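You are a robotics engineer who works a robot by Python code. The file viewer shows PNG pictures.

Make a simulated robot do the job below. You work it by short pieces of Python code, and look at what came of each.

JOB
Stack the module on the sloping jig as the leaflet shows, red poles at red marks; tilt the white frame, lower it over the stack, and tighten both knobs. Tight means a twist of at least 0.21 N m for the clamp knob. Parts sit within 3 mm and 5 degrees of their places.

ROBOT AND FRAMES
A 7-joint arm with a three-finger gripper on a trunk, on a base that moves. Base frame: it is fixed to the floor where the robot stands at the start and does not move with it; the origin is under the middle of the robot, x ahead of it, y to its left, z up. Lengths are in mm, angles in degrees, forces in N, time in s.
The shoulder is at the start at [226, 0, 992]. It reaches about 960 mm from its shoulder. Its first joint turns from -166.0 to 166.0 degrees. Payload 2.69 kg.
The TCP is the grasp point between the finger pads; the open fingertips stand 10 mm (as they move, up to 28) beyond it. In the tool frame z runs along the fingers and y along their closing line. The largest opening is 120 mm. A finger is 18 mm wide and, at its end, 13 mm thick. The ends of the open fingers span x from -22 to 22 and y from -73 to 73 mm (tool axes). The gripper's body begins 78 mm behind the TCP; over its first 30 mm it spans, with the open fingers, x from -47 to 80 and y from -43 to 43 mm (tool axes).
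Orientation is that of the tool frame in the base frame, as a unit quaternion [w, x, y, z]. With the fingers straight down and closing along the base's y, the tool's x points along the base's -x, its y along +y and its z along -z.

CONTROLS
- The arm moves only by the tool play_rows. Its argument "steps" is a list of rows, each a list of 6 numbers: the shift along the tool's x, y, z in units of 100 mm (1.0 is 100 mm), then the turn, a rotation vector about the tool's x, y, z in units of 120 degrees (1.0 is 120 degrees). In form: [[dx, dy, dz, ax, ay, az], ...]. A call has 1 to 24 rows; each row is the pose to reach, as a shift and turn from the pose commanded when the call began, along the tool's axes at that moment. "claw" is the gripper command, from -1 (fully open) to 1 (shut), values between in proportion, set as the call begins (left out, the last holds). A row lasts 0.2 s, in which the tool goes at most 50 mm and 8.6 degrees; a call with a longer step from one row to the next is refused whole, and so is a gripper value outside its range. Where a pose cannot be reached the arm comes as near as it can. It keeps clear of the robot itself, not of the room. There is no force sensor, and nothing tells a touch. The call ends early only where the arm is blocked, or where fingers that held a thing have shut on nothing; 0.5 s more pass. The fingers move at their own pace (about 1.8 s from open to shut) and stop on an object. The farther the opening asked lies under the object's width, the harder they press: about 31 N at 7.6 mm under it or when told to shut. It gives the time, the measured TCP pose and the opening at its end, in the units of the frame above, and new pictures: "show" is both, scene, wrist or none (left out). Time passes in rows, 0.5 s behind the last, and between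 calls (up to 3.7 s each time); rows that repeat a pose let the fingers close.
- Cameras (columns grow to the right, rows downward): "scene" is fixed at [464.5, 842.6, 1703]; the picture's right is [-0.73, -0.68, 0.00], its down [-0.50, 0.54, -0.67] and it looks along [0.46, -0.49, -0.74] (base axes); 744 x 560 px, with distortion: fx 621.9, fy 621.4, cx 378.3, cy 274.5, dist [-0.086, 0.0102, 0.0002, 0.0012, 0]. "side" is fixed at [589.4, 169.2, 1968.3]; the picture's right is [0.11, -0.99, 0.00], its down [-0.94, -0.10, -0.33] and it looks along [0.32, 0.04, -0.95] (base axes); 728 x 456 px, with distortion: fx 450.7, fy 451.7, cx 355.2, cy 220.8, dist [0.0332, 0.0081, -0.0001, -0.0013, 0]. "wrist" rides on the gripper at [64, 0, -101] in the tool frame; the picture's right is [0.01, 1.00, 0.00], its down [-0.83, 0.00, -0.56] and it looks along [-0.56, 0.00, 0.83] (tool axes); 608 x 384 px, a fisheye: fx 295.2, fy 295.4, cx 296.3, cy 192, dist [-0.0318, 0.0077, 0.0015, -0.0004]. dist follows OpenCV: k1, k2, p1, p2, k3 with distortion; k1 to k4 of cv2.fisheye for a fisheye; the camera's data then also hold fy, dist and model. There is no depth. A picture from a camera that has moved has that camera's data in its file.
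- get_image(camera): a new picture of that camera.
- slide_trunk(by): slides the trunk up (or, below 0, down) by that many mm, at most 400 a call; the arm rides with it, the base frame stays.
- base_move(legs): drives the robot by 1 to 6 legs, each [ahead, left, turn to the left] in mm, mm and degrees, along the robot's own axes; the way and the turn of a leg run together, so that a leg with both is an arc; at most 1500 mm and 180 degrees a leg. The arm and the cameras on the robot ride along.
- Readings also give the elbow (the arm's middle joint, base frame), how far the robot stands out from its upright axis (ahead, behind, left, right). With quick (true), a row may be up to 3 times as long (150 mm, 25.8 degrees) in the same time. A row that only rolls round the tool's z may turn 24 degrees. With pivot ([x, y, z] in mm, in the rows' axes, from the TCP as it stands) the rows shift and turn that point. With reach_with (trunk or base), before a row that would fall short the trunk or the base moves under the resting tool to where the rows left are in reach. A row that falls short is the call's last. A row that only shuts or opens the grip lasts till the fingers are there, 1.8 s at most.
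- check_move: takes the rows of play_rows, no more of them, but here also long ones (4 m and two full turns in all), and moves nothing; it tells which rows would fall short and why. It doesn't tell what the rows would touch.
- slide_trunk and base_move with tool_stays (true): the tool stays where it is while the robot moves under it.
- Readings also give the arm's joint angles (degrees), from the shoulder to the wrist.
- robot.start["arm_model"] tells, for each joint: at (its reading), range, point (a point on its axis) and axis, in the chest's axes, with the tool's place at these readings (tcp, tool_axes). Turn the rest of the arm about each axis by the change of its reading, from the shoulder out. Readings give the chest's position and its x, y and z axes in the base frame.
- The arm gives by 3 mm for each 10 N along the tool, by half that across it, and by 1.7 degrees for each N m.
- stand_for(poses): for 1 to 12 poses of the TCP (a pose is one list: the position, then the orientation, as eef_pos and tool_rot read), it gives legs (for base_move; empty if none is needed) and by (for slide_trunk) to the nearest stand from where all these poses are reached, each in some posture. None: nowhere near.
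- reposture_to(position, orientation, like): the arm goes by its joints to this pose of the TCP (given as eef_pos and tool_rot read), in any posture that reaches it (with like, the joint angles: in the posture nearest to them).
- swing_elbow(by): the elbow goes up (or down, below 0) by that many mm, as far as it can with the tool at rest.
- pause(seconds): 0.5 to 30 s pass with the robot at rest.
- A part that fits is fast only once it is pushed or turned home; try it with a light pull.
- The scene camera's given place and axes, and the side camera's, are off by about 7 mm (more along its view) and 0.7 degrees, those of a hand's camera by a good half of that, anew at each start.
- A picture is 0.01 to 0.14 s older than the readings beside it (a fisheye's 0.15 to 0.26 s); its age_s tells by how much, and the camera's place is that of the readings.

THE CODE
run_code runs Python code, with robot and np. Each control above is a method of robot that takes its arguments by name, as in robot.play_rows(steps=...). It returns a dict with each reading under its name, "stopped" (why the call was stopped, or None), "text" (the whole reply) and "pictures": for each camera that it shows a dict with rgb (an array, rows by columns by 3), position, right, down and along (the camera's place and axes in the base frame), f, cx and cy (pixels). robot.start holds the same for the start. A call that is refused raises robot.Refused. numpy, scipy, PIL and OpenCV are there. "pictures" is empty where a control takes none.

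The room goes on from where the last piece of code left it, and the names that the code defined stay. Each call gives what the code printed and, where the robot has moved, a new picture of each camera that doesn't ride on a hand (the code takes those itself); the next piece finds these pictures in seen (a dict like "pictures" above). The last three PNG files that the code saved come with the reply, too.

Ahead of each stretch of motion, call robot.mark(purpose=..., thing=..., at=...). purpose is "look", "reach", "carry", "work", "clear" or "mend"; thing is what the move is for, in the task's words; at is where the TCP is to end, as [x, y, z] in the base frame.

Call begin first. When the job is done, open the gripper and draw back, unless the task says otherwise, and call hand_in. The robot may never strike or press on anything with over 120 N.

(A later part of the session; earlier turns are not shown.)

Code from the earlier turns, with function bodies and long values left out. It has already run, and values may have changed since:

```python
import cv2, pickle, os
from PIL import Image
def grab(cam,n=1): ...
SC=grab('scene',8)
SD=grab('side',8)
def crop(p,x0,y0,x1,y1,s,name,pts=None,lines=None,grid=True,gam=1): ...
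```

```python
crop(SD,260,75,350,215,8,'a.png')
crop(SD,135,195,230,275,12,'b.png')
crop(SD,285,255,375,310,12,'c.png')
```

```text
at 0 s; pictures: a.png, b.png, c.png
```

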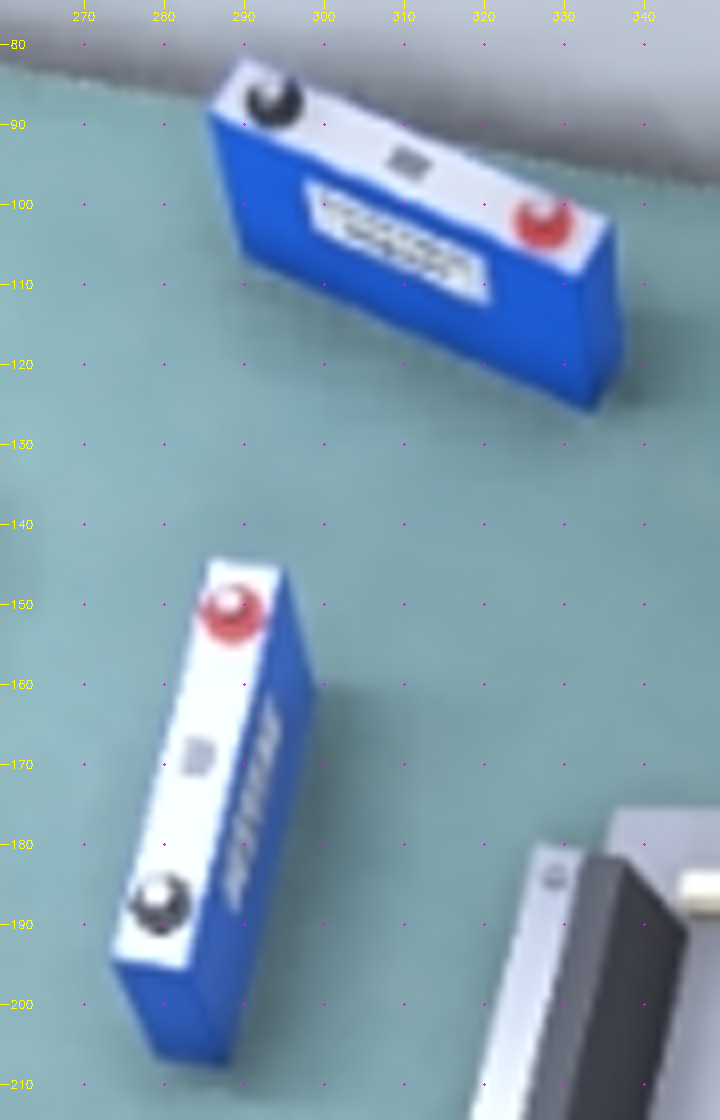

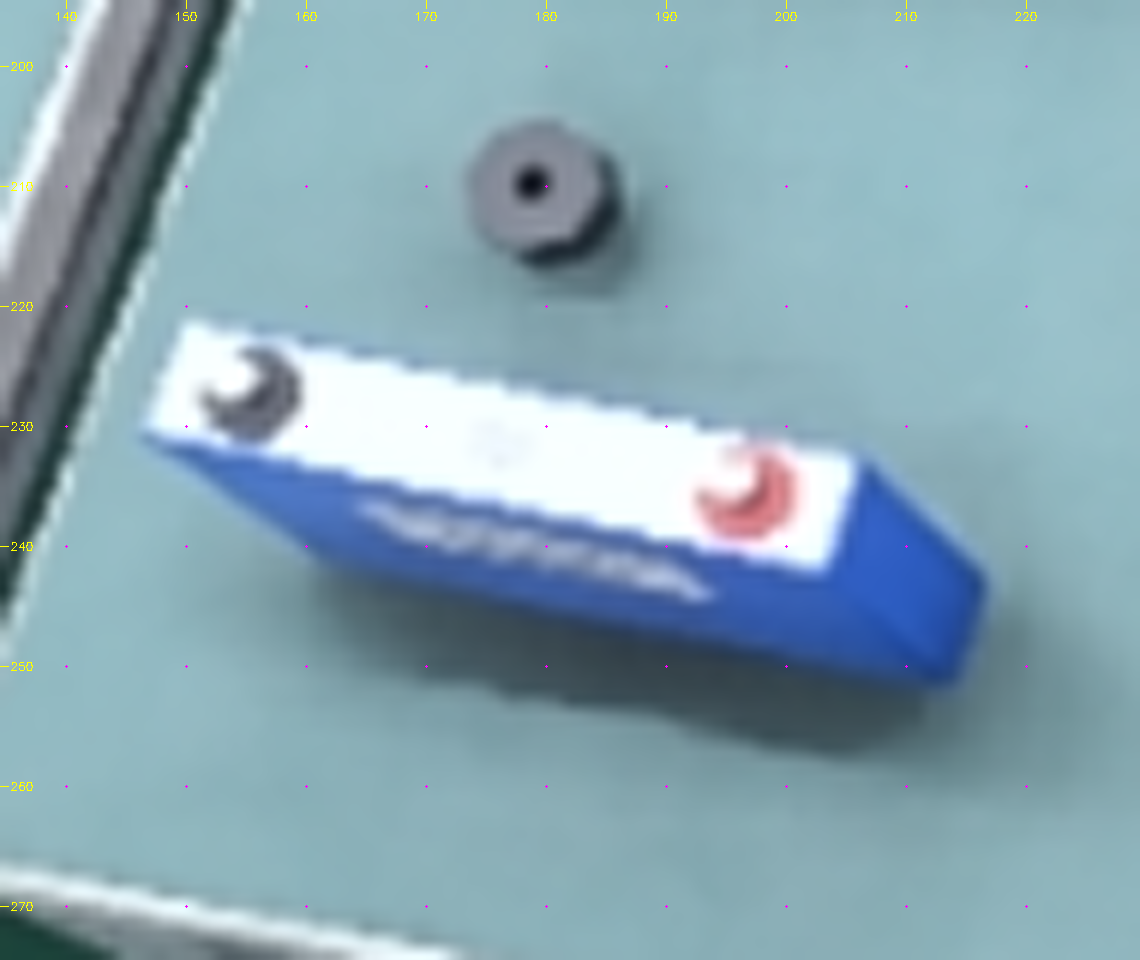

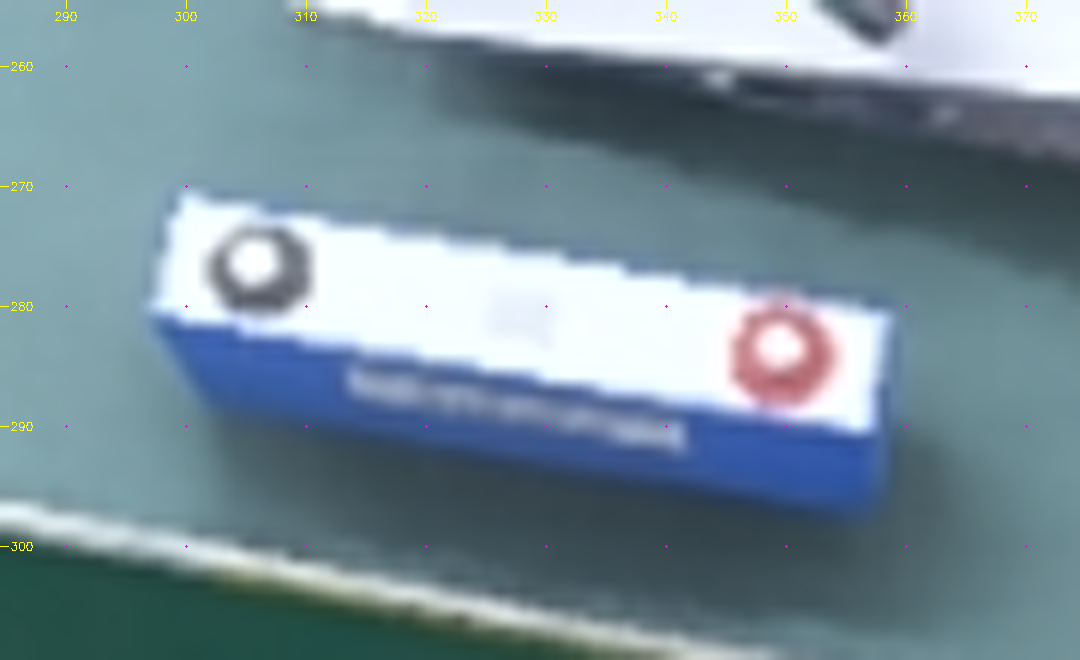

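```python
from scipy.spatial.transform import Rotation as Ro, Slerp
from scipy.optimize import least_squares
np.set_printoptions(precision=2,suppress=True,linewidth=160)
A=lambda *a: np.array(a,float)
def unit(v): v=np.array(v,float); return v/np.linalg.norm(v)
def camR(p):
    R=np.array([p['right'],p['down'],p['along']]).T
    u,s,vt=np.linalg.svd(R); return u@vt
def proj(p,X):
    X=np.atleast_2d(np.array(X,float)); c=(X-p['position'])@camR(p); d=p['dist']
    if p['model']=='fisheye':
        r=np.hypot(c[:,0],c[:,1])+1e-12; t=np.arctan2(r,c[:,2]); td=t*(1+d[0]*t**2+d[1]*t**4+d[2]*t**6+d[3]*t**8)
        x=c[:,0]/r*td; y=c[:,1]/r*td
    else:
        a=c[:,0]/c[:,2]; b=c[:,1]/c[:,2]; r2=a*a+b*b; k=1+d[0]*r2+d[1]*r2**2+d[4]*r2**3
        x=a*k+2*d[2]*a*b+d[3]*(r2+2*a*a); y=b*k+d[2]*(r2+2*b*b)+2*d[3]*a*b
    return np.c_[p['f']*x+p['cx'],p['fy']*y+p['cy']]
def ray(p,uv):
    K=np.array([[p['f'],0,p['cx']],[0,p['fy'],p['cy']],[0,0,1]]); q=np.array(uv,float).reshape(1,1,2)
    n=cv2.fisheye.undistortPoints(q,K,np.array(p['dist'])) if p['model']=='fisheye' else cv2.undistortPoints(q,K,np.array(p['dist']))
    return unit(camR(p)@np.r_[n.ravel(),1])
def tri(obs):
    M=np.zeros((3,3));b=np.zeros(3)
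    for p,uv in obs:
        d=ray(p,uv);N=np.eye(3)-np.outer(d,d);M+=N;b+=N@p['position']
    X=np.linalg.solve(M,b)
    r=least_squares(lambda X:np.concatenate([proj(p,X)[0]-uv for p,uv in obs]),X)
    return r.x,np.abs(r.fun).max()
def hit(p,uv,p0,n=(0,0,1)):
    if np.isscalar(p0): p0=A(0,0,p0)
    d=ray(p,uv); n=np.array(n,float); return p['position']+d*((p0-p['position'])@n)/(d@n)
def adj(p,x):
    q=dict(p); R=Ro.from_rotvec(np.radians(x[3:6])).as_matrix()@camR(p)
    q['position']=p['position']+x[:3]; q['right'],q['down'],q['along']=R.T; return q
def un(c,XY): return A(c[0]+(XY[0]+.5)/c[2]-.5,c[1]+(XY[1]+.5)/c[2]-.5)
OB={}
def add(c1,c2,d):
    for k,(a,b) in d.items(): OB[k]=(un(c1,a),un(c2,b))
add((320,155,6),(300,150,8),dict(r_lf=((106,609),(295,207)),r_ln=((617,1035),(150,862)),r_hn=((1208,408),(957,942)),r_hf=((664,59),(1068,217)),
 b_lf=((103,720),(235,278)),b_ln=((520,1079),(109,813)),b_hn=((1119,629),(944,976)),m2=((366,437),(516,285)),m4=((496,308),(692,290)),
 s_fo=((198,544),(264,254)),s_fi=((231,514),(303,256)),s_ni=((552,766),(212,672)),s_no=((519,800),(172,670)),pf_t=((272,205),(467,80)),pn_t=((770,568),(327,723)),m1=((670,788),(330,755))))
add((180,185,7),(260,75,8),dict(A_fl=((72,232),(243,57)),A_fr=((563,84),(613,220)),A_nr=((592,131),(583,277)),A_nl=((97,288),(209,111)),A_bnl=((157,514),(243,258)),A_bnr=((629,355),(594,413)),A_v=((333,180),(408,162)),
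 B_fr=((650,495),(285,567)),B_fl=((574,541),(208,558)),B_nl=((934,859),(111,960)),B_nr=((1012,803),(188,970)),B_bnl=((958,1078),(155,1060)),B_bnr=((1031,1025),(230,1069)),B_v=((784,668),(198,757))))
add((195,395,9),(135,195,12),dict(C_fl=((172,628),(186,318)),C_fr=((918,90),(863,455)),C_nr=((1010,192),(828,573)),C_nl=((263,741),(141,432)),C_bnl=((357,975),(330,563)),C_bnr=((1053,448),(950,690)),C_v=((603,405),(503,443)),K1=((184,453),(531,182))))
add((420,280,10),(285,255,12),dict(D_fl=((162,557),(182,190)),D_fr=((722,88),(894,311)),D_nr=((836,172),(877,435)),D_nl=((274,646),(151,313)),D_bnl=((232,953),(210,405)),D_v=((508,355),(522,312))))
add((105,290,8),(165,100,12),dict(F_hf=((380,174),(783,203)),F_hn=((717,835),(387,943)),F_fl=((73,388),(449,170)),F_fr=((735,93),(1052,380)),F_nr=((1026,590),(750,977)),F_nl=((326,938),(118,752))))
add((500,140,8),(435,190,8),dict(E1_fl=((129,414),(219,442)),E1_fr=((154,399),(260,447)),E1_nr=((633,693),(204,923)),E1_nl=((603,713),(161,917)),E2_fl=((597,97),(897,570)),E2_fr=((620,83),(939,575)),E2_nr=((1081,340),(912,1066)),E2_nl=((1058,359),(871,1060)),
 S1_f=((264,329),(404,479)),S2_f=((380,250),(567,509)),S3_f=((492,174),(732,539)),S1_n=((735,615),(353,956)),S2_n=((848,524),(524,991)),S3_n=((955,438),(697,1024))))
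add((320,155,6),(435,190,8),dict(K2=((963,120),(419,144))))
keys=list(OB)
X0=np.array([tri([(SC,OB[k][0]),(SD,OB[k][1])])[0] for k in keys])
U1=np.array([OB[k][0] for k in keys]);U2=np.array([OB[k][1] for k in keys])
groups=[[k for k in keys if k[0] in 'ABCD' and '_b' not in k],[k for k in keys if k[0] in 'ABCD' and '_b' in k],['K1','K2'],[k for k in keys if k[0]=='F'],[k for k in keys if k[0]=='E'],[k for k in keys if k[0]=='S'],['b_lf','b_ln','b_hn'],['r_lf','r_ln'],['r_hf','r_hn']]
gi=[[keys.index(k) for k in g] for g in groups]
def res(x):
    X=x[12:].reshape(-1,3); s=A(7,7,7,.5,.5,.5)
    return np.concatenate([(proj(adj(SC,x[:6]),X)-U1).ravel()/.3,(proj(adj(SD,x[6:12]),X)-U2).ravel()/.3,x[:6]/s,x[6:12]/s]+[(X[g,2]-X[g,2].mean())/.2 for g in gi])
r=least_squares(res,np.r_[np.zeros(12),X0.ravel()],loss='soft_l1')
print(r.x[:12],np.sqrt(np.mean(r.fun[:4*len(keys)]**2))*.3)
xSC,xSD=r.x[:6],r.x[6:12]; SCa=adj(SC,xSC);SDa=adj(SD,xSD)
PT=dict(zip(keys,r.x[12:].reshape(-1,3)))
for k,x0 in zip(keys,X0): print(k,PT[k],x0)
```

```text
[ 4.06  2.76  8.78 -0.15  0.45 -0.03 -4.06 -2.76 -8.77  0.24 -0.07  0.32] 0.15619914986115066
r_lf [1095.44  281.63  838.29] [1103.61  278.25  828.67]
r_ln [862.52 299.36 838.24] [868.69 296.69 826.58]
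r_hn [842.8   51.05 934.  ] [848.76  45.33 921.33]
r_hf [1075.27   33.15  933.98] [1085.7    24.82  920.08]
b_lf [1077.08  301.96  815.17] [1085.88  298.35  803.98]
b_ln [883.21 317.59 815.15] [889.52 315.16 803.97]
b_hn [860.57  40.93 815.18] [867.33  34.77 801.13]
m2 [1053.71  202.8   888.43] [1062.33  198.04  876.92]
m4 [1048.94  146.56  910.17] [1057.74  140.94  898.23]
s_fo [1049.07  283.63  902.03] [1057.06  280.03  891.66]
s_fi [1047.63  270.63  906.65] [1055.65  266.88  896.19]
s_ni [908.13 280.67 906.25] [913.94 278.1  896.31]
s_no [909.15 293.58 901.25] [914.85 291.15 891.46]
pf_t [1076.74  221.46  982.91] [1085.13  216.92  972.78]
pn_t [871.67 237.62 981.9 ] [877.16 234.8  972.09]
m1 [893.01 243.15 877.64] [899.12 240.1  866.85]
A_fl [1339.06  442.25  893.86] [1350.6   438.95  884.97]
A_fr [1288.35  306.72  893.81] [1301.83  301.31  881.1 ]
A_nr [1265.6   314.39  893.82] [1278.56  309.13  881.44]
A_nl [1315.47  450.61  893.85] [1327.21  447.35  884.23]
A_bnl [1316.19  451.68  803.85] [1328.23  448.51  793.43]
A_bnr [1266.71  314.2   803.84] [1278.86  309.56  791.94]
A_v [1303.11  378.7   893.86] [1314.34  374.91  884.55]
B_fr [1143.66  396.95  893.83] [1153.06  393.85  883.52]
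B_fl [1144.6   421.99  893.87] [1152.5   419.64  886.  ]
B_nl [999.24 429.69 893.84] [1005.79  427.91  885.01]
B_nr [998.4  404.55 893.85] [1004.97  402.61  884.99]
B_bnl [999.58 429.86 803.87] [1006.1   428.29  795.51]
B_bnr [998.69 404.56 803.83] [1006.27  402.33  793.16]
B_v [1072.28  413.57  893.86] [1079.68  411.35  885.18]
C_fl [892.79 720.78 893.82] [897.29 720.77 887.4 ]
C_fr [879.72 575.42 893.86] [883.99 575.21 887.62]
C_nr [854.47 577.62 893.83] [858.91 577.37 886.67]
C_nl [867.6  722.64 893.85] [871.33 722.7  888.84]
C_bnl [867.27 723.61 803.82] [873.48 723.38 793.69]
C_bnr [853.85 578.14 803.87] [858.01 578.26 798.57]
C_v [873.53 649.11 893.85] [877.67 649.06 887.9 ]
K1 [952.76 689.06 825.26] [958.26 688.89 818.31]
D_fl [810.91 332.1  893.83] [815.81 330.55 884.1 ]
D_fr [803.84 186.78 893.87] [808.71 184.03 883.58]
D_nr [778.44 188.05 893.82] [783.53 184.7  881.64]
D_nl [786.06 333.88 893.86] [790.28 332.88 885.44]
D_bnl [785.18 333.   803.83] [790.31 331.41 793.29]
D_v [794.95 260.15 893.88] [799.31 258.63 885.1 ]
F_hf [1244.8   609.06  834.2 ] [1254.54  607.64  825.71]
F_hn [1045.46  658.69  834.2 ] [1051.88  658.17  827.1 ]
F_fl [1243.49  690.58  834.16] [1255.1   689.75  823.22]
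F_fr [1205.32  537.72  834.16] [1215.89  535.63  823.57]
F_nr [1047.12  576.67  834.17] [1054.6   575.58  825.01]
F_nl [1083.65  728.91  834.2 ] [1090.03  728.68  828.07]
E1_fl [918.94 -52.63 900.5 ] [926.31 -60.56 887.32]
E1_fr [918.58 -63.97 900.44] [927.18 -74.08 883.63]
E1_nr [772.58 -53.06 900.46] [778.37 -61.5  884.34]
E1_nl [773.57 -40.97 900.49] [778.95 -48.27 886.14]
E2_fl [ 902.51 -254.7   900.5 ] [ 911.   -268.96  882.96]
E2_fr [ 902.04 -266.46  900.46] [ 911.33 -282.68  880.42]
E2_nr [ 756.17 -254.68  900.45] [ 762.37 -269.98  879.85]
E2_nl [ 756.7  -243.17  900.45] [ 762.9  -258.07  880.05]
S1_f [ 913.98 -107.92  899.69] [ 922.54 -118.87  882.73]
S2_f [ 910.08 -156.99  899.7 ] [ 918.68 -169.11  882.32]
S3_f [ 906.18 -206.17  899.71] [ 914.85 -219.62  881.82]
S1_n [768.7  -96.25 899.68] [ 774.64 -106.06  882.47]
S2_n [ 764.76 -145.68  899.71] [ 770.52 -156.32  882.66]
S3_n [ 761.14 -194.94  899.72] [ 766.95 -207.05  881.91]
K2 [1053.85 -129.76  825.25] [1065.17 -141.85  807.73]
at 0 s; pictures: none, as the robot has not moved
```

```python
ZT=803.8
for uv in [(128,266),(591,359),(596,140),(199,74)]: print('table',hit(SDa,uv,ZT))
for a,b in [((301,93),(390,63)),((451,29),(568,94)),((486,153),(522.5,195.5)),((352.5,230.5),(373,166.5))]: print('leaflet',tri([(SCa,a),(SDa,b)]))
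print('legs',hit(SDa,(489,355),0),hit(SDa,(227,302),0),hit(SCa,(571,386),0))
for nm,a,b in [('tab1 far a',(387,334),(408,571)),('tab1 far b',(455,372),(403,644)),('tab1 near a',(568,440),(388,753)),('tab1 near b',(639,485),(382,829))]:
    print(nm,tri([(SCa,un((500,140,8),a)),(SDa,un((435,190,8),b))]))
for nm,a,b in [('bar nl',(258,582),(325,482)),('bar nr',(790,335),(778,641))]:
    print(nm,tri([(SCa,un((105,290,8),a)),(SDa,un((165,100,12),b))]))
def Q(R): q=Ro.from_matrix(R).as_quat(); return [q[3],q[0],q[1],q[2]]
def RM(q): return Ro.from_quat([q[1],q[2],q[3],q[0]]).as_matrix()
def Rax(ax,deg): return Ro.from_rotvec(unit(ax)*np.radians(deg)).as_matrix()
R0=np.diag([-1.,1,-1])
def Rd(yaw): return Rax((0,0,1),yaw)@R0
AM=robot.start['arm_model']
def FK(q):
    T=np.eye(3);t=np.zeros(3);pts=[]
    for i in range(7):
        p=np.array(AM['point'][i]);pts.append(T@p+t);R=Rax(AM['axis'][i],q[i]-AM['at'][i]); t=t+T@(p-R@p);T=T@R
    return T@np.array(AM['tcp'])+t,T@np.array(AM['tool_axes']).T,np.array(pts)
w_=unit((PT['r_lf']-PT['r_ln']+PT['r_hf']-PT['r_hn'])*A(1,1,0)); u_=unit(PT['r_hf']+PT['r_hn']-PT['r_lf']-PT['r_ln']); u_=unit(u_-w_*(u_@w_)); n_=np.cross(u_,w_)
print(u_,w_,n_)
RJ=np.array([-w_,-u_,-n_]).T; print(np.linalg.det(RJ))
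O=(PT['r_lf']+PT['r_ln'])/2
O=O+u_*(((PT['s_fi']+PT['s_ni'])/2-O)@u_)
J=lambda X:(np.array(X)-O)@np.array([u_,w_,n_]).T
for k in keys[:16]: print(k,J(PT[k]))
poses=[[845,-52,900]+Q(Rd(-4.6)),[830,-255,900]+Q(Rd(-4.6)),[795,260,895]+Q(Rd(87)),[1072,413,895]+Q(Rd(-3)),[873,649,895]+Q(Rd(85)),[1145,634,860]+Q(Rd(76)),[1054,-130,830]+Q(Rd(0)),list(O+n_*190)+Q(RJ),list(O+n_*100)+Q(RJ)]
print(robot.stand_for(poses=[[float(a) for a in p] for p in poses])['text'])
poses.append([1303,379,895]+Q(Rd(70)))
print(robot.stand_for(poses=[[float(a) for a in p] for p in poses])['text'])
W0=grab('wrist',4)
crop(W0,0,90,608,384,2.5,'a.png')
crop(SC,640,130,744,560,2.5,'b.png')
```

```text
table [791.93 790.48 803.8 ]
table [ 698.   -391.47  803.8 ]
table [1305.   -437.62  803.8 ]
table [1396.29  743.43  803.8 ]
leaflet (array([1296.36,  170.13, 1065.52]), np.float64(0.027598722665203468))
leaflet (array([1256.22, -244.58, 1064.05]), np.float64(0.06639536347044839))
leaflet (array([1108.91, -231.71,  802.85]), np.float64(0.3929650780708016))
leaflet (array([1148.51,  186.61,  806.88]), np.float64(0.17727107717269064))
legs [ 740.44 -366.46    0.  ] [828.71 760.27   0.  ] [ 733.86 -370.54    0.  ]
tab1 far a (array([ 879.67, -104.89,  919.21]), np.float64(0.03373117860741104))
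tab1 far b (array([ 858.3 , -103.7 ,  919.49]), np.float64(0.3413324936411186))
tab1 near a (array([ 824.31, -100.06,  920.14]), np.float64(0.09179166354408608))
tab1 near b (array([802.82, -99.1 , 918.84]), np.float64(0.1478921824052577))
bar nl (array([1152.95,  693.19,  851.7 ]), np.float64(1.0717501391314954))
bar nr (array([1119.84,  578.53,  858.49]), np.float64(0.36485557727857554))
[-0.07 -0.93  0.36] [ 1.   -0.08  0.  ] [0.03 0.36 0.93]
1.0
r_lf [-38.38 116.8    0.04]
r_ln [ -38.31 -116.8    -0.04]
r_hn [ 228.56 -117.5     0.03]
r_hf [228.64 115.65  -0.03]
b_lf [-64.29  96.94 -14.78]
b_ln [-65.03 -97.57 -14.51]
b_hn [ 194.1   -99.01 -114.02]
m2 [55.94 81.2  17.52]
m4 [116.43  80.75  17.58]
s_fo [-14.08  70.41  58.99]
s_fi [-0.22 69.97 58.61]
s_ni [  0.22 -69.9   58.01]
s_no [-13.65 -69.87  57.99]
pf_t [ 70.81 102.74 113.02]
pn_t [  70.02 -102.97  112.24]
m1 [ 25.97 -82.11  17.48]
legs: [[375.0, 300.0, 0.0]]
by: -100.0
legs: [[450.0, 300.0, 0.0], [0.0, 0.0, 15.0]]
by: -100.0
wrist noise 1.634707088358918
at 0 s; pictures: scene, side, a.png, b.png
```

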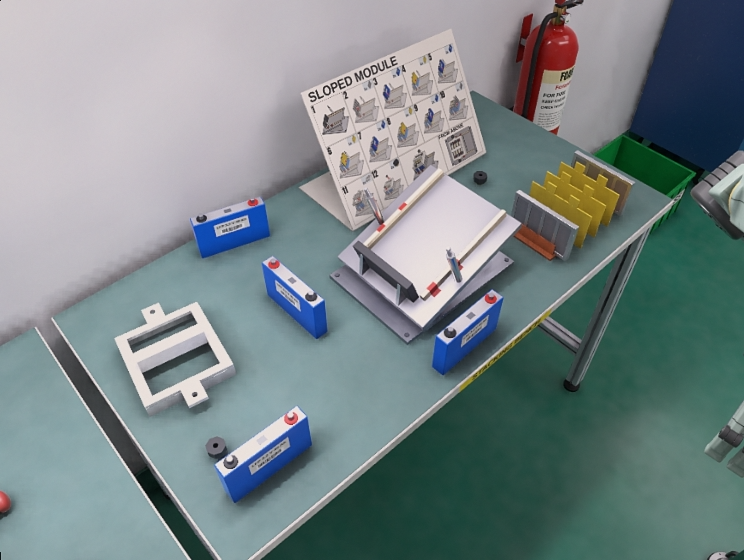

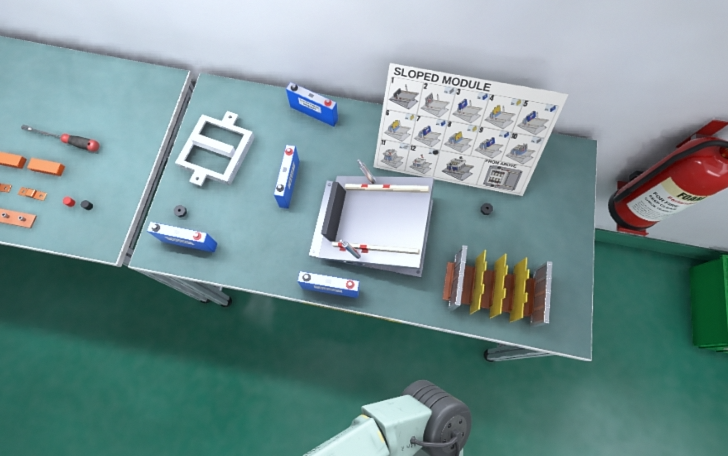

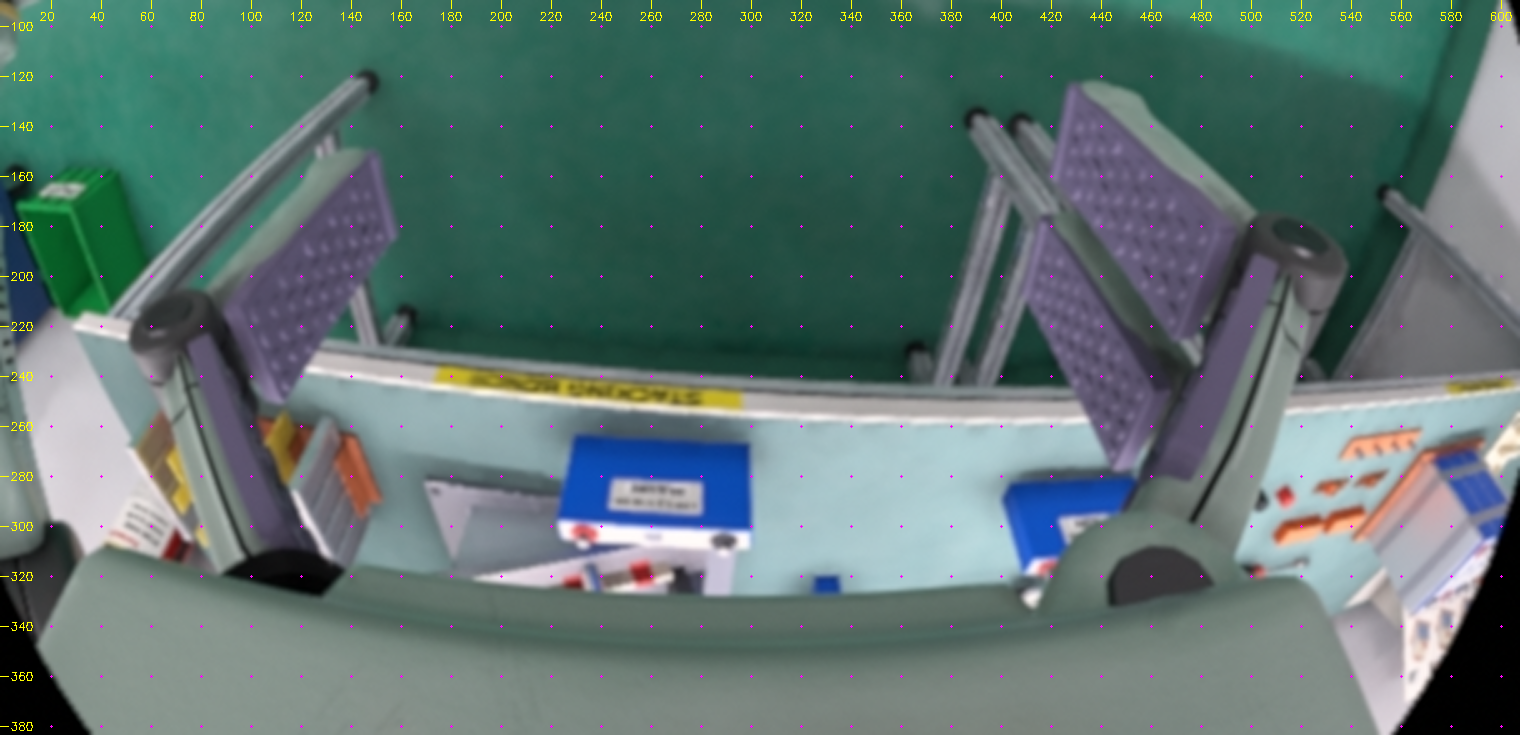

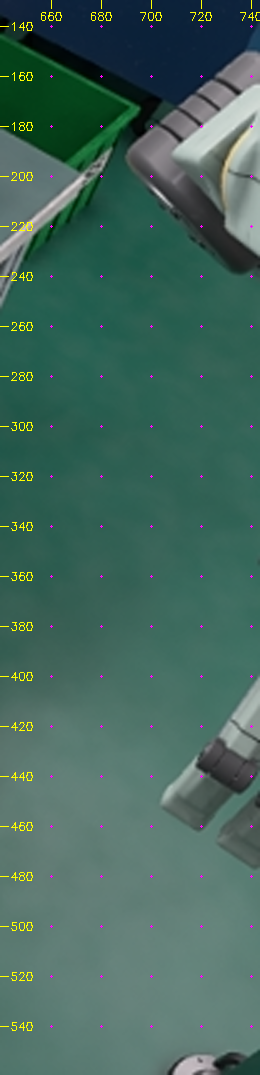

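```python
LO,HI=np.array(AM['range']).T
def IK(p,R,base,zc,q0):
    Rb=Rax((0,0,1),base[2]); c=A(base[0],base[1],zc)+Rb@A(126.3,0,0)
    pl=Rb.T@(p-c);Rl=Rb.T@R
    def f(q):
        t,T,P=FK(q); return np.r_[t-pl,np.degrees(Ro.from_matrix(T@Rl.T).as_rotvec())*5,(q[1]-119)*.1]
    r=least_squares(f,np.clip(q0,LO+.1,HI-.1),bounds=(np.r_[LO[:6],-400],np.r_[HI[:5],150,400]))
    return r.x,np.abs(r.fun[:6]).max(),Rb@FK(r.x)[2][3]+c
JP=lambda u,w,n:O+u_*u+w_*w+n_*n
L1=[('E1',A(845,-52,900),Rd(-4.6)),('E1up',A(845,-52,1100),Rd(-4.6)),('J1up',JP(20,0,200),RJ),('J1',JP(6,0,95),RJ),('D',A(795,260,895),Rd(-93)),('Dup',A(795,260,1100),Rd(-93)),('B',A(1072,413,895),Rd(-3)),('Bup',A(1072,413,1080),Rd(-3)),('C',A(873,649,895),Rd(-95)),('S3',A(833,-200,930),Rd(-4.6))]
L2=[('A',A(1303,379,895),Rd(-110)),('Aup',A(1290,379,980),Rd(-110)),('J4up',JP(125,0,200),RJ),('J4',JP(116,0,95),RJ),('E2',A(830,-255,900),Rd(-4.6)),('F',A(1145,634,865),Rd(-104)),('F+',A(1145,634,865),Rd(76)),('Fup',JP(70,0,200),RJ@Rax((0,0,1),90)),('K1',A(953,689,830),Rd(0)),('K2',A(1054,-130,830),Rd(0)),('Kn',JP(70,-103,125),RJ),('Knup',JP(70,-103,190),RJ),('Kf',JP(70,103,125),RJ)]
for base,L in [((260,250,0),L1),((410,320,0),L2)]:
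  for zc in (991,1034):
    print(base,zc)
    for nm,p,R in L:
        q,e,el=IK(p,R,base,zc,np.array(AM['at'])); print(nm,q.round(0),round(e,1),el.round(0))
```

```text
(260, 250, 0) 991
E1 [  97.  119.  -90.  106.  -62.   83. -168.] 0.0 [ 485.  -67. 1166.]
E1up [  90.  119.  -67.   84.  -61.  113. -169.] 0.0 [ 519.  -58. 1178.]
J1up [  31.  119.  -80.   82.  -73.  121. -123.] 0.0 [ 771.  118. 1171.]
J1 [  38.  119.  -91.   95.  -72.  105. -121.] 0.0 [ 758.   86. 1165.]
D [ 75. 119. -74. 135. -58.  80. -25.] 0.0 [ 599.  -41. 1174.]
Dup [ 68. 119. -49. 112. -45. 111. -24.] 0.0 [ 625.  -22. 1186.]
B [  19.  119. -109.   72.  -56.   83. -131.] 0.0 [ 800.  176. 1155.]
Bup [  11.  119.  -86.   47.  -71.  112. -136.] 0.0 [ 801.  224. 1168.]
C [  -2.  119. -101.   86.  -60.   83.   -1.] 0.0 [ 803.  295. 1160.]
S3 [  95.  119.  -98.   81.  -60.   88. -192.] 0.0 [ 496.  -69. 1161.]
(260, 250, 0) 1034
E1 [  96.  119.  -96.  108.  -64.   76. -168.] 0.0 [ 490.  -69. 1205.]
E1up [  93.  119.  -71.   90.  -60.  106. -169.] 0.0 [ 503.  -61. 1218.]
J1up [  33.  119.  -85.   87.  -72.  114. -121.] 0.0 [ 768.  109. 1211.]
J1 [  37.  119.  -97.   97.  -72.   99. -119.] 0.0 [ 760.   87. 1205.]
D [ 73. 119. -81. 138. -64.  74. -24.] 0.0 [ 609.  -39. 1213.]
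Dup [ 72. 119. -53. 118. -46. 104. -25.] 0.0 [ 609.  -30. 1227.]
B [  18.  119. -116.   75.  -54.   76. -132.] 0.0 [ 803.  180. 1195.]
Bup [  15.  119.  -91.   56.  -65.  105. -134.] 0.0 [ 800.  201. 1208.]
C [  -3.  119. -107.   89.  -60.   76.   -1.] 0.0 [ 804.  301. 1200.]
S3 [  94.  119. -103.   84.  -59.   81. -192.] 0.0 [ 497.  -70. 1201.]
(410, 320, 0) 991
A [  14.  119. -130.   49.  -42.   83.  -48.] 0.0 [ 959.  268. 1146.]
Aup [  16.  119. -112.   44.  -54.   97.  -46.] 0.0 [ 954.  261. 1154.]
J4up [  73.  119.  -56.  111.  -63.  123. -128.] 0.0 [ 755.   37. 1183.]
J4 [  82.  119.  -68.  123.  -67.  107. -130.] 0.0 [ 712.   19. 1177.]
E2 [ 106.  119. -108.   72.  -57.   84. -216.] 0.0 [ 578.    3. 1156.]
F [   4.  119. -112.   77.  -56.   78.  -13.] 0.0 [ 959.  328. 1154.]
F+ [   4.  119. -112.   77.  -56.   78. -193.] 0.0 [ 959.  328. 1154.]
Fup [ 65. 119. -59. 113. -60. 122. -28.] 0.0 [ 793.   55. 1181.]
K1 [   3.  119. -102.  106.  -64.   72.  -84.] 0.0 [ 956.  340. 1159.]
K2 [  78.  119. -121.   74.  -52.   73. -199.] 0.0 [ 731.    9. 1150.]
Kn [  85.  119.  -52.  137.  -52.  110. -115.] 0.0 [ 690.   19. 1184.]
Knup [  76.  119.  -46.  129.  -47.  120. -109.] 0.0 [ 732.   31. 1187.]
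Kf [  60.  119.  -78.  104.  -73.  110. -131.] 0.0 [ 820.   66. 1172.]
(410, 320, 0) 1034
A [  12.  119. -139.   53.  -37.   77.  -49.] 0.0 [ 961.  273. 1185.]
Aup [  18.  119. -117.   51.  -51.   90.  -45.] 0.0 [ 953.  250. 1194.]
J4up [  75.  119.  -61.  117.  -63.  117. -127.] 0.0 [ 744.   31. 1224.]
J4 [  82.  119.  -74.  127.  -70.  101. -128.] 0.0 [ 713.   18. 1217.]
E2 [ 105.  119. -115.   75.  -55.   77. -217.] 0.0 [ 582.    1. 1196.]
F [   2.  119. -118.   79.  -54.   72.  -13.] 0.0 [ 960.  337. 1194.]
F+ [   2.  119. -118.   79.  -54.   72. -193.] 0.0 [ 960.  337. 1194.]
Fup [ 67. 119. -64. 119. -62. 115. -28.] 0.0 [ 785.   49. 1222.]
K1 [   0.  119. -109.  107.  -65.   66.  -84.] 0.0 [ 957.  353. 1199.]
K2 [  75.  119. -129.   75.  -48.   66. -200.] 0.0 [ 745.   12. 1189.]
Kn [  85.  119.  -58.  142.  -56.  104. -113.] 0.0 [ 690.   18. 1225.]
Knup [  79.  119.  -51.  134.  -49.  113. -109.] 0.0 [ 723.   27. 1228.]
Kf [  61.  119.  -83.  108.  -73.  104. -129.] 0.0 [ 819.   64. 1212.]
at 0 s; pictures: none, as the robot has not moved
```

```python
print('wall',hit(SDa,(600,229),0),hit(SDa,(690,246),0))
robot.mark(purpose='reach',thing='first end plate',at=[643,576,1110])
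r=robot.base_move(legs=[[260,260,0]])
print(r['text']); LAST=r
W1=grab('wrist',4); W1['tcp']=np.array(r['eef_pos']); W1['R']=RM(r['tool_rot'])
W0['tcp']=np.array(robot.start['eef_pos']); W0['R']=RM(robot.start['tool_rot'])
print(r['tool_rot'],r['eef_pos'])
for W in (W0,W1): print(W['R'].T@(W['position']-W['tcp']),'\n',(W['R'].T@camR(W))*100)
crop(W1,0,0,608,384,2,'a.png')
```

```text
wall [1349.1  -851.41    0.  ] [ 1314.14 -1231.96     0.  ]
t: 2.9
eef_pos: [648.3, 577.7, 1110.0]
tool_rot: [0.0, 0.003, 1.0, 0.001]
opening: 120.0
joint angles: [-1.7, 116.5, -52.2, 104.0, -51.4, 115.2, -56.2]
elbow: [796.5, 295.8, 1172.3]
trunk travel left (down, up): [-569.0, 44.0]
robot x, y, heading: [260.6, 262.5, -0.5]
stands out: [614.0, 306.0, 397.0, 306.0]
chest position: [386.9, 264.0, 992.0]
chest axes: [[1.0, -0.0069, -0.0001], [0.0069, 1.0, -0.0002], [0.0001, 0.0002, 1.0]]
wrist noise 9.217821980080409
[0.0, 0.003, 1.0, 0.001] [648.3, 577.7, 1110.0]
[  63.2    0.7 -100.8] 
 [[  0.46 -83.21 -55.46]
 [100.     0.4    0.23]
 [  0.03 -55.46  83.21]]
[  65.7     0.61 -100.  ] 
 [[  0.24 -83.2  -55.48]
 [100.     0.19   0.14]
 [ -0.01 -55.48  83.2 ]]
at 3 s; pictures: scene, side, a.png
```

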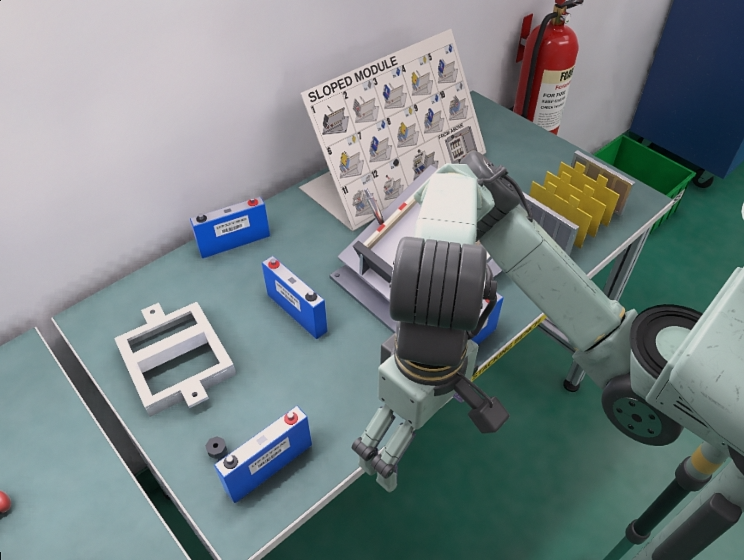

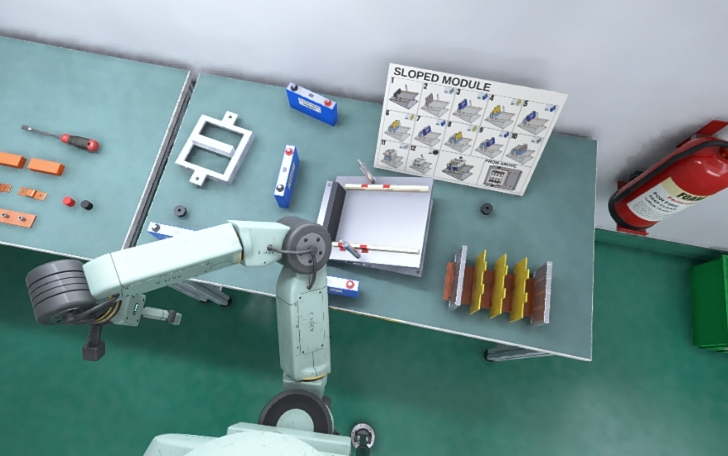

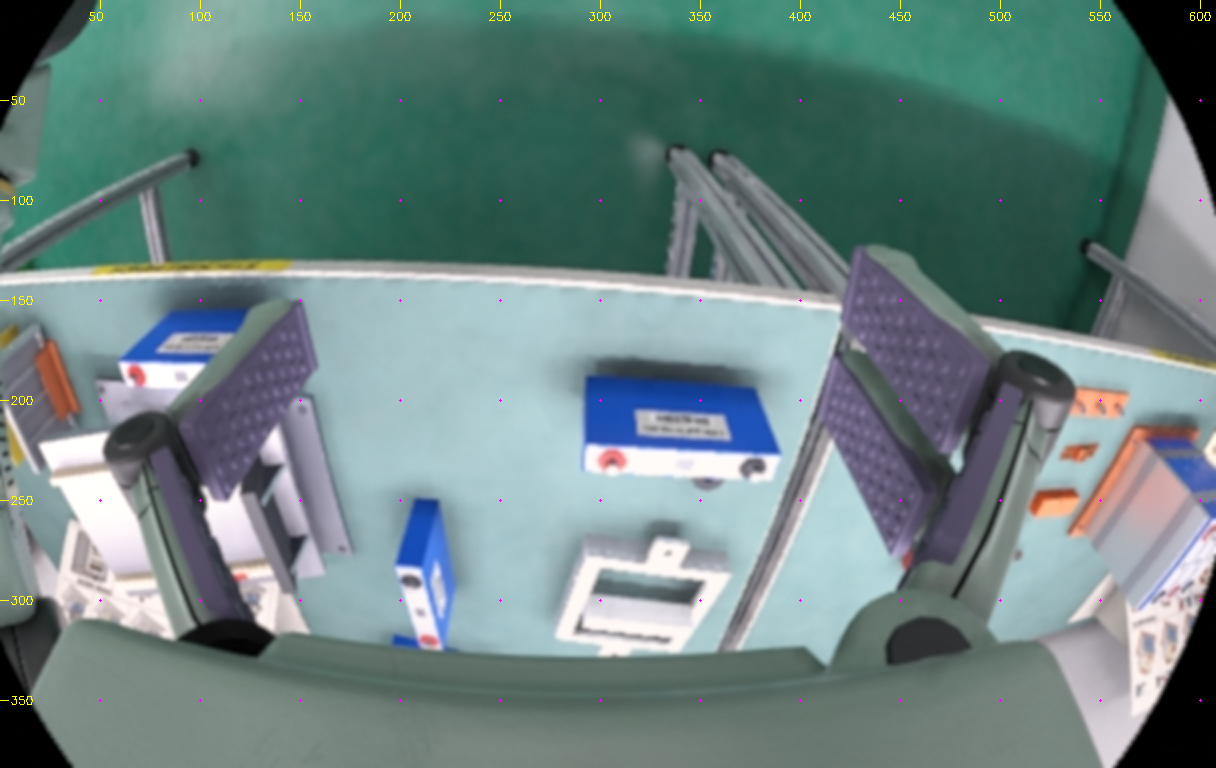

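```python
print(W1['position'])
Wn=grab('wrist',4); print(Wn['position'],Wn['age_s']); Wn['tcp']=W1['tcp'];Wn['R']=W1['R']; W1=Wn
crop(W1,180,170,400,335,6,'a.png')
crop(W1,0,145,190,305,6,'b.png')
crop(W0,160,250,345,335,7,'c.png')
def rel(p0,R0_,p,R): return [float(a) for a in np.r_[R0_.T@(p-p0)/100,np.degrees(Ro.from_matrix(R0_.T@R).as_rotvec())/120]]
RJ2=RJ@Rax((0,0,1),180)
seq=[(A(850,270,1110),Rd(-92)),(A(845,-52,1020),Rd(-184.6)),(A(845,-52,900),Rd(-184.6)),(A(845,-52,1080),Rd(-184.6)),(JP(100,0,170),Rd(-184.6)),(JP(30,0,130),RJ2),(JP(6,0,95),RJ2),(JP(6,0,180),RJ2)]
print(robot.check_move(steps=[rel(W1['tcp'],W1['R'],p,R) for p,R in seq])['text'])
```

```text
[ 582.6  578.5 1210. ]
wrist noise 1.3547406112938596
[ 582.6  578.5 1210. ] 0.233
would fall short: row 2, 3, 4, 5, 6, 7, 8 (row 2: joint 6, 7 at its end (1 is at the shoulder); short by 181.0 mm and 144.0 degrees; another posture of the arm reaches the last pose; with reach_with the robot looks for a place from which the rows are in reach)
at 3 s; pictures: scene, side, a.png, b.png, c.png
```

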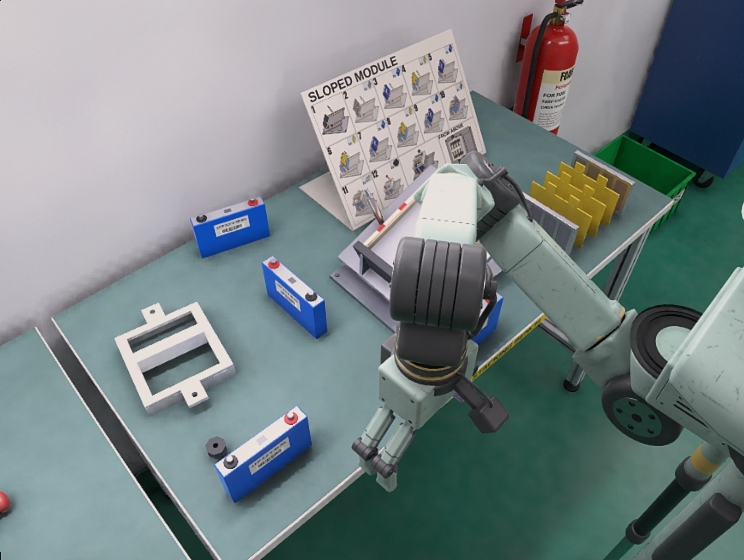

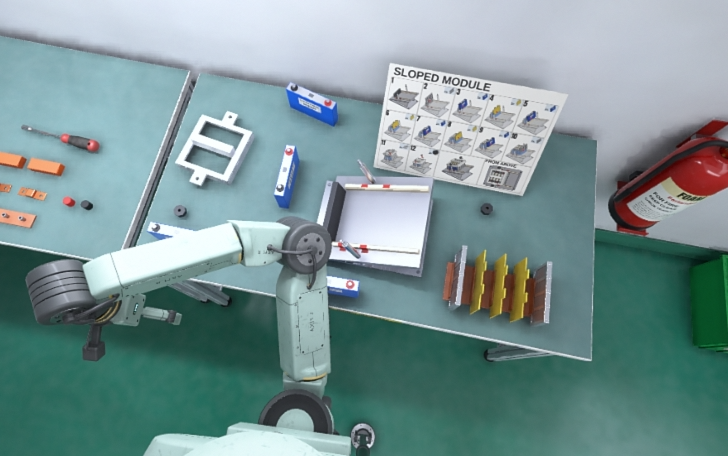

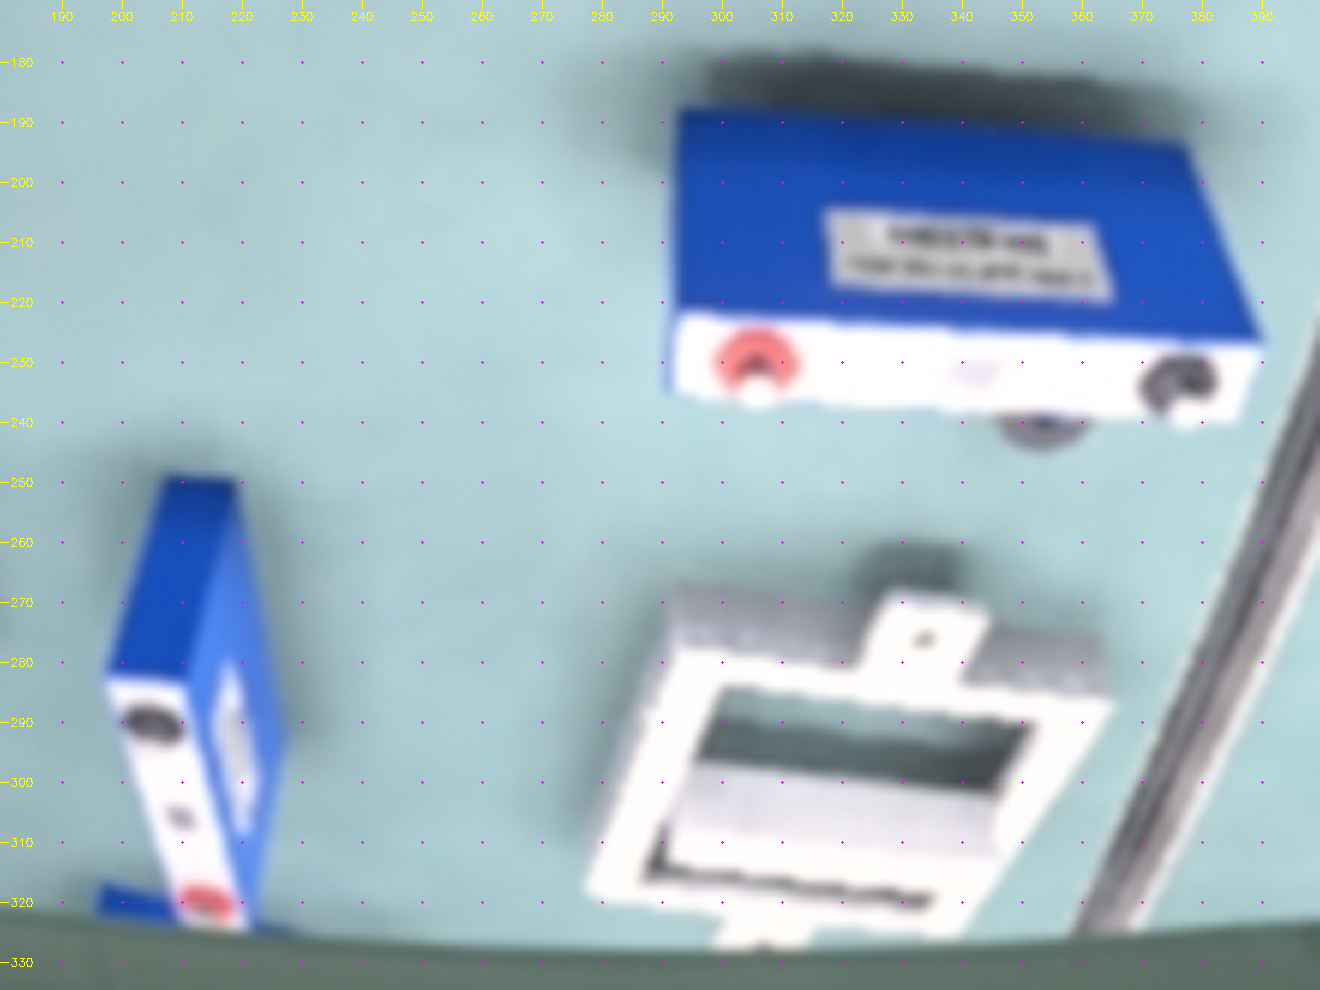

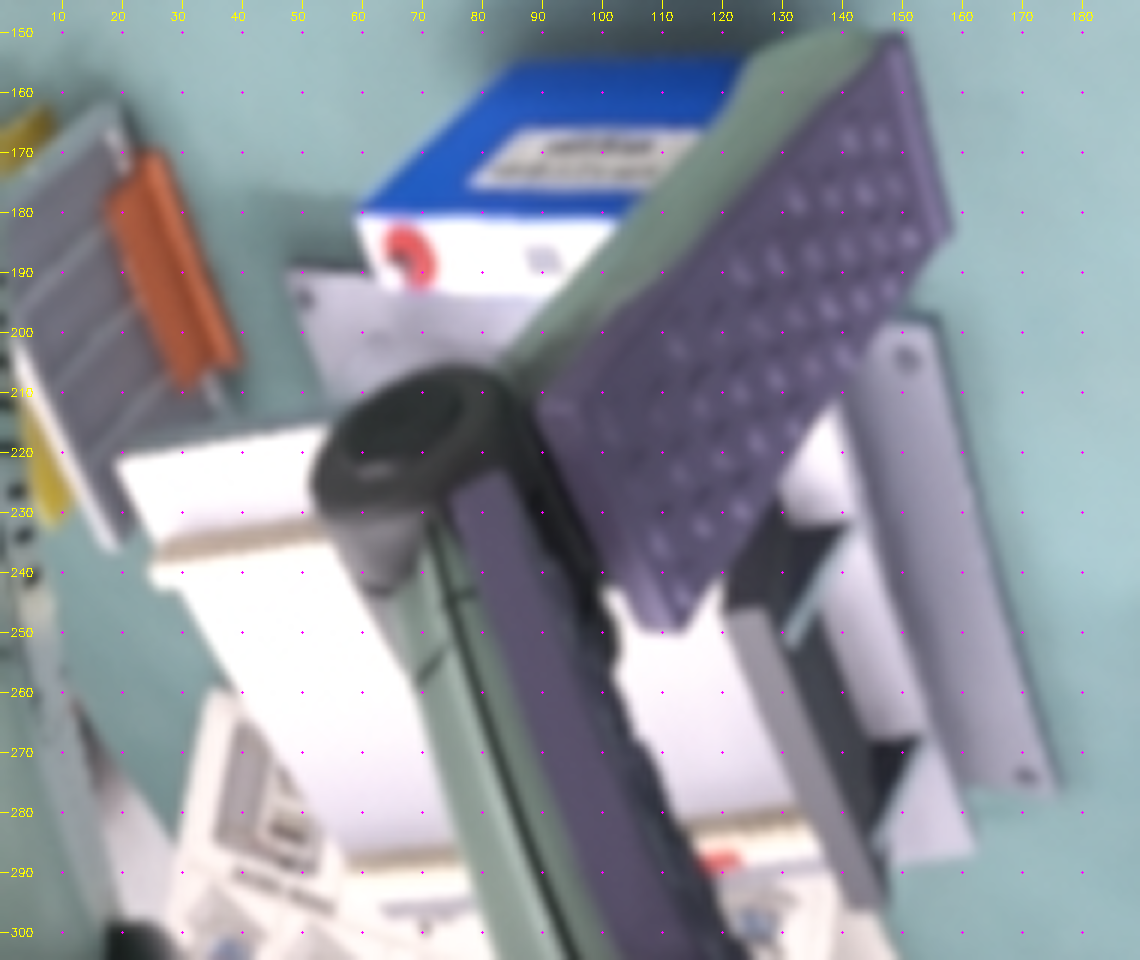

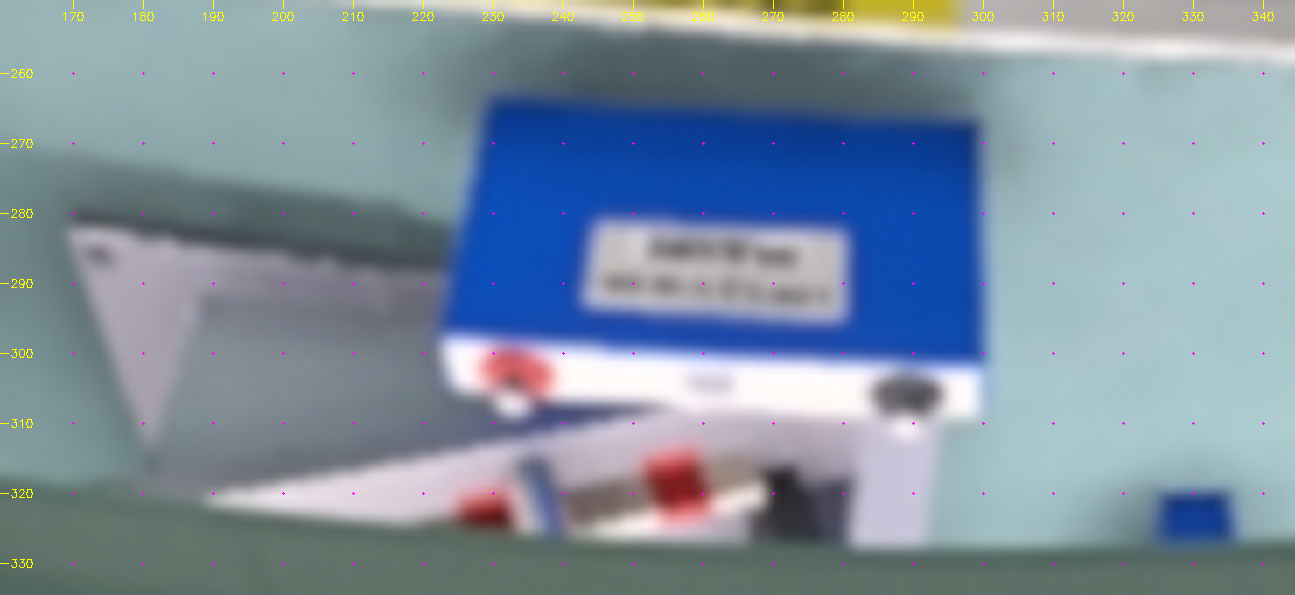

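```python
VIEW={'SC':SC,'SD':SD,'W0':W0,'W1':W1}
OBS=[('SC',k,OB[k][0]) for k in keys]+[('SD',k,OB[k][1]) for k in keys]
def addv(v,c,**d):
    for k,XY in d.items(): OBS.append((v,k,un(c,XY)))
addv('W1',(180,170,6),C_bnr=(677,106),C_bnl=(1186,145),C_nl=(1266,343),C_nr=(671,309),C_fr=(666,395),C_v=(975,373),B_bnr=(164,473),B_bnl=(236,478),B_nr=(105,675),B_nl=(186,681),B_v=(180,817),F_hn=(924,638),F_nl=(1118,700),F_nr=(674,645))
addv('W1',(0,145,6),b_hn=(305,297),b_ln=(908,358),b_lf=(1027,776),D_nr=(353,212),D_v=(544,261),r_hn=(114,462),r_lf=(976,854),s_no=(761,610),s_ni=(723,612))
addv('W0',(160,250,7),D_nr=(438,332),D_nl=(986,364),D_bnl=(979,122),D_v=(710,383),b_hn=(99,256),B_bnr=(1162,493),B_bnl=(1229,493))
def wadj(p,x,e=None):
    R=camR(p); q=adj(p,np.r_[R@x[:3],R@x[3:6]])
    return q if e is None else adj(q,e)
def BA(extra=None,sp=.8,sr=.1,show=True):
    global xSC,xSD,xW,SCa,SDa,PT,VE
    ks=list(dict.fromkeys(k for v,k,u in OBS)); wv=[v for v in dict.fromkeys(v for v,k,u in OBS) if v[0]=='W']
    X0=np.array([PT[k] if k in PT else tri([(cam(v),u) for v,kk,u in OBS if kk==k])[0] for k in ks])
    idx={v:([ks.index(k) for vv,k,u in OBS if vv==v],np.array([u for vv,k,u in OBS if vv==v])) for v in ['SC','SD']+wv}
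    gi=[[ks.index(k) for k in g] for g in groups]; n0=18+6*len(wv)
    def res(x):
        X=x[n0:].reshape(-1,3); s=A(7,7,7,.5,.5,.5); C={'SC':adj(SC,x[:6]),'SD':adj(SD,x[6:12])}
        for i,v in enumerate(wv): C[v]=wadj(VIEW[v],x[12:18],x[18+6*i:24+6*i])
        out=[(proj(C[v],X[i])-U).ravel()/.3 for v,(i,U) in idx.items()]
        out+=[x[:6]/s,x[6:12]/s,x[12:18]/s*2,x[18:n0]/np.tile(A(sp,sp,sp,sr,sr,sr),len(wv))]+[(X[g,2]-X[g,2].mean())/.2 for g in gi]
        if extra: out.append(extra(x,dict(zip(ks,X))))
        return np.concatenate(out)
    r=least_squares(res,np.r_[xSC,xSD,xW,np.zeros(6*len(wv)),X0.ravel()],loss='soft_l1',f_scale=1.5)
    x=r.x; xSC,xSD,xW=x[:6],x[6:12],x[12:18]; SCa=adj(SC,xSC);SDa=adj(SD,xSD); PT=dict(zip(ks,x[n0:].reshape(-1,3))); VE={v:x[18+6*i:24+6*i] for i,v in enumerate(wv)}
    sd=np.sqrt(np.diag(np.linalg.pinv(r.jac.T@r.jac)))
    print('SC',xSC,'SD',xSD,'\nW',xW,'+-',sd[12:18],'pt sd',sd[n0:n0+3]); o=0
    for v,(i,U) in idx.items():
        e=r.fun[o:o+2*len(i)].reshape(-1,2)*.3;o+=2*len(i); j=np.abs(e).max(1).argmax(); print(v,'rms %.2f'%np.sqrt((e**2).mean()),'worst',ks[i[j]],e[j],VE.get(v,''))
def cam(v): return SCa if v=='SC' else SDa if v=='SD' else wadj(VIEW[v],xW,VE.get(v))
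xW=np.zeros(6);VE={}
BA()
for k in ['A_v','B_v','C_v','D_v','C_bnl','E1_fl','E1_nr','K1','K2','pf_t','pn_t']: print(k,PT[k])
print(np.linalg.norm(PT['C_nl']-PT['C_nr']),np.linalg.norm(PT['B_nl']-PT['B_nr']))
def rows_of(p0,R0_,poses):
    out=[];prev=np.zeros(3)
    for p,R in poses:
        v=np.degrees(Ro.from_matrix(R0_.T@R).as_rotvec()); a=np.linalg.norm(v)
        if a>1e-6: v=min([v,v/a*(a-360),v/a*(a+360)],key=lambda c:np.linalg.norm(c-prev))
        prev=v; out.append([float(c) for c in np.r_[R0_.T@(p-p0)/100,v/120]])
    return out
print(robot.check_move(steps=rows_of(W1['tcp'],W1['R'],seq))['text'])
```

```text
SC [-2.48  3.4   5.58 -0.34  0.46 -0.13] SD [-8.82 -6.18 -6.21  0.12  0.09  0.27] 
W [ 0.56  2.14  1.22  0.22  0.19 -0.01] +- [3.04 3.35 3.2  0.13 0.14 0.16] pt sd [4.45 3.81 4.29]
SC rms 0.17 worst F_nl [-0.7   0.21] 
SD rms 0.19 worst C_bnl [-1.   -0.47] 
W1 rms 0.24 worst F_nl [-0.76 -0.05] [ 0.15 -0.1   0.35 -0.02 -0.05 -0.01]
W0 rms 0.14 worst D_nl [-0.07  0.36] [-0.03  0.13 -0.35  0.05  0.09  0.03]
A_v [1298.88  373.32  888.88]
B_v [1067.26  408.39  888.89]
C_v [867.86 646.08 888.89]
D_v [788.95 254.92 888.93]
C_bnl [861.38 720.09 799.37]
E1_fl [912.87 -59.81 896.52]
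E1_nr [765.75 -60.08 896.46]
K1 [946.82 685.46 820.68]
K2 [1048.29 -137.85  820.69]
pf_t [1071.79  215.79  978.47]
pn_t [865.9  232.29 977.32]
146.9428384515692 25.50507360617984
would fall short: row 4 (row 4: the arm would meet the robot's body; short by 11.0 mm and 0.0 degrees; another posture of the arm reaches the last pose; with reach_with the robot looks for a place from which the rows are in reach)
at 3 s; pictures: scene, side
```

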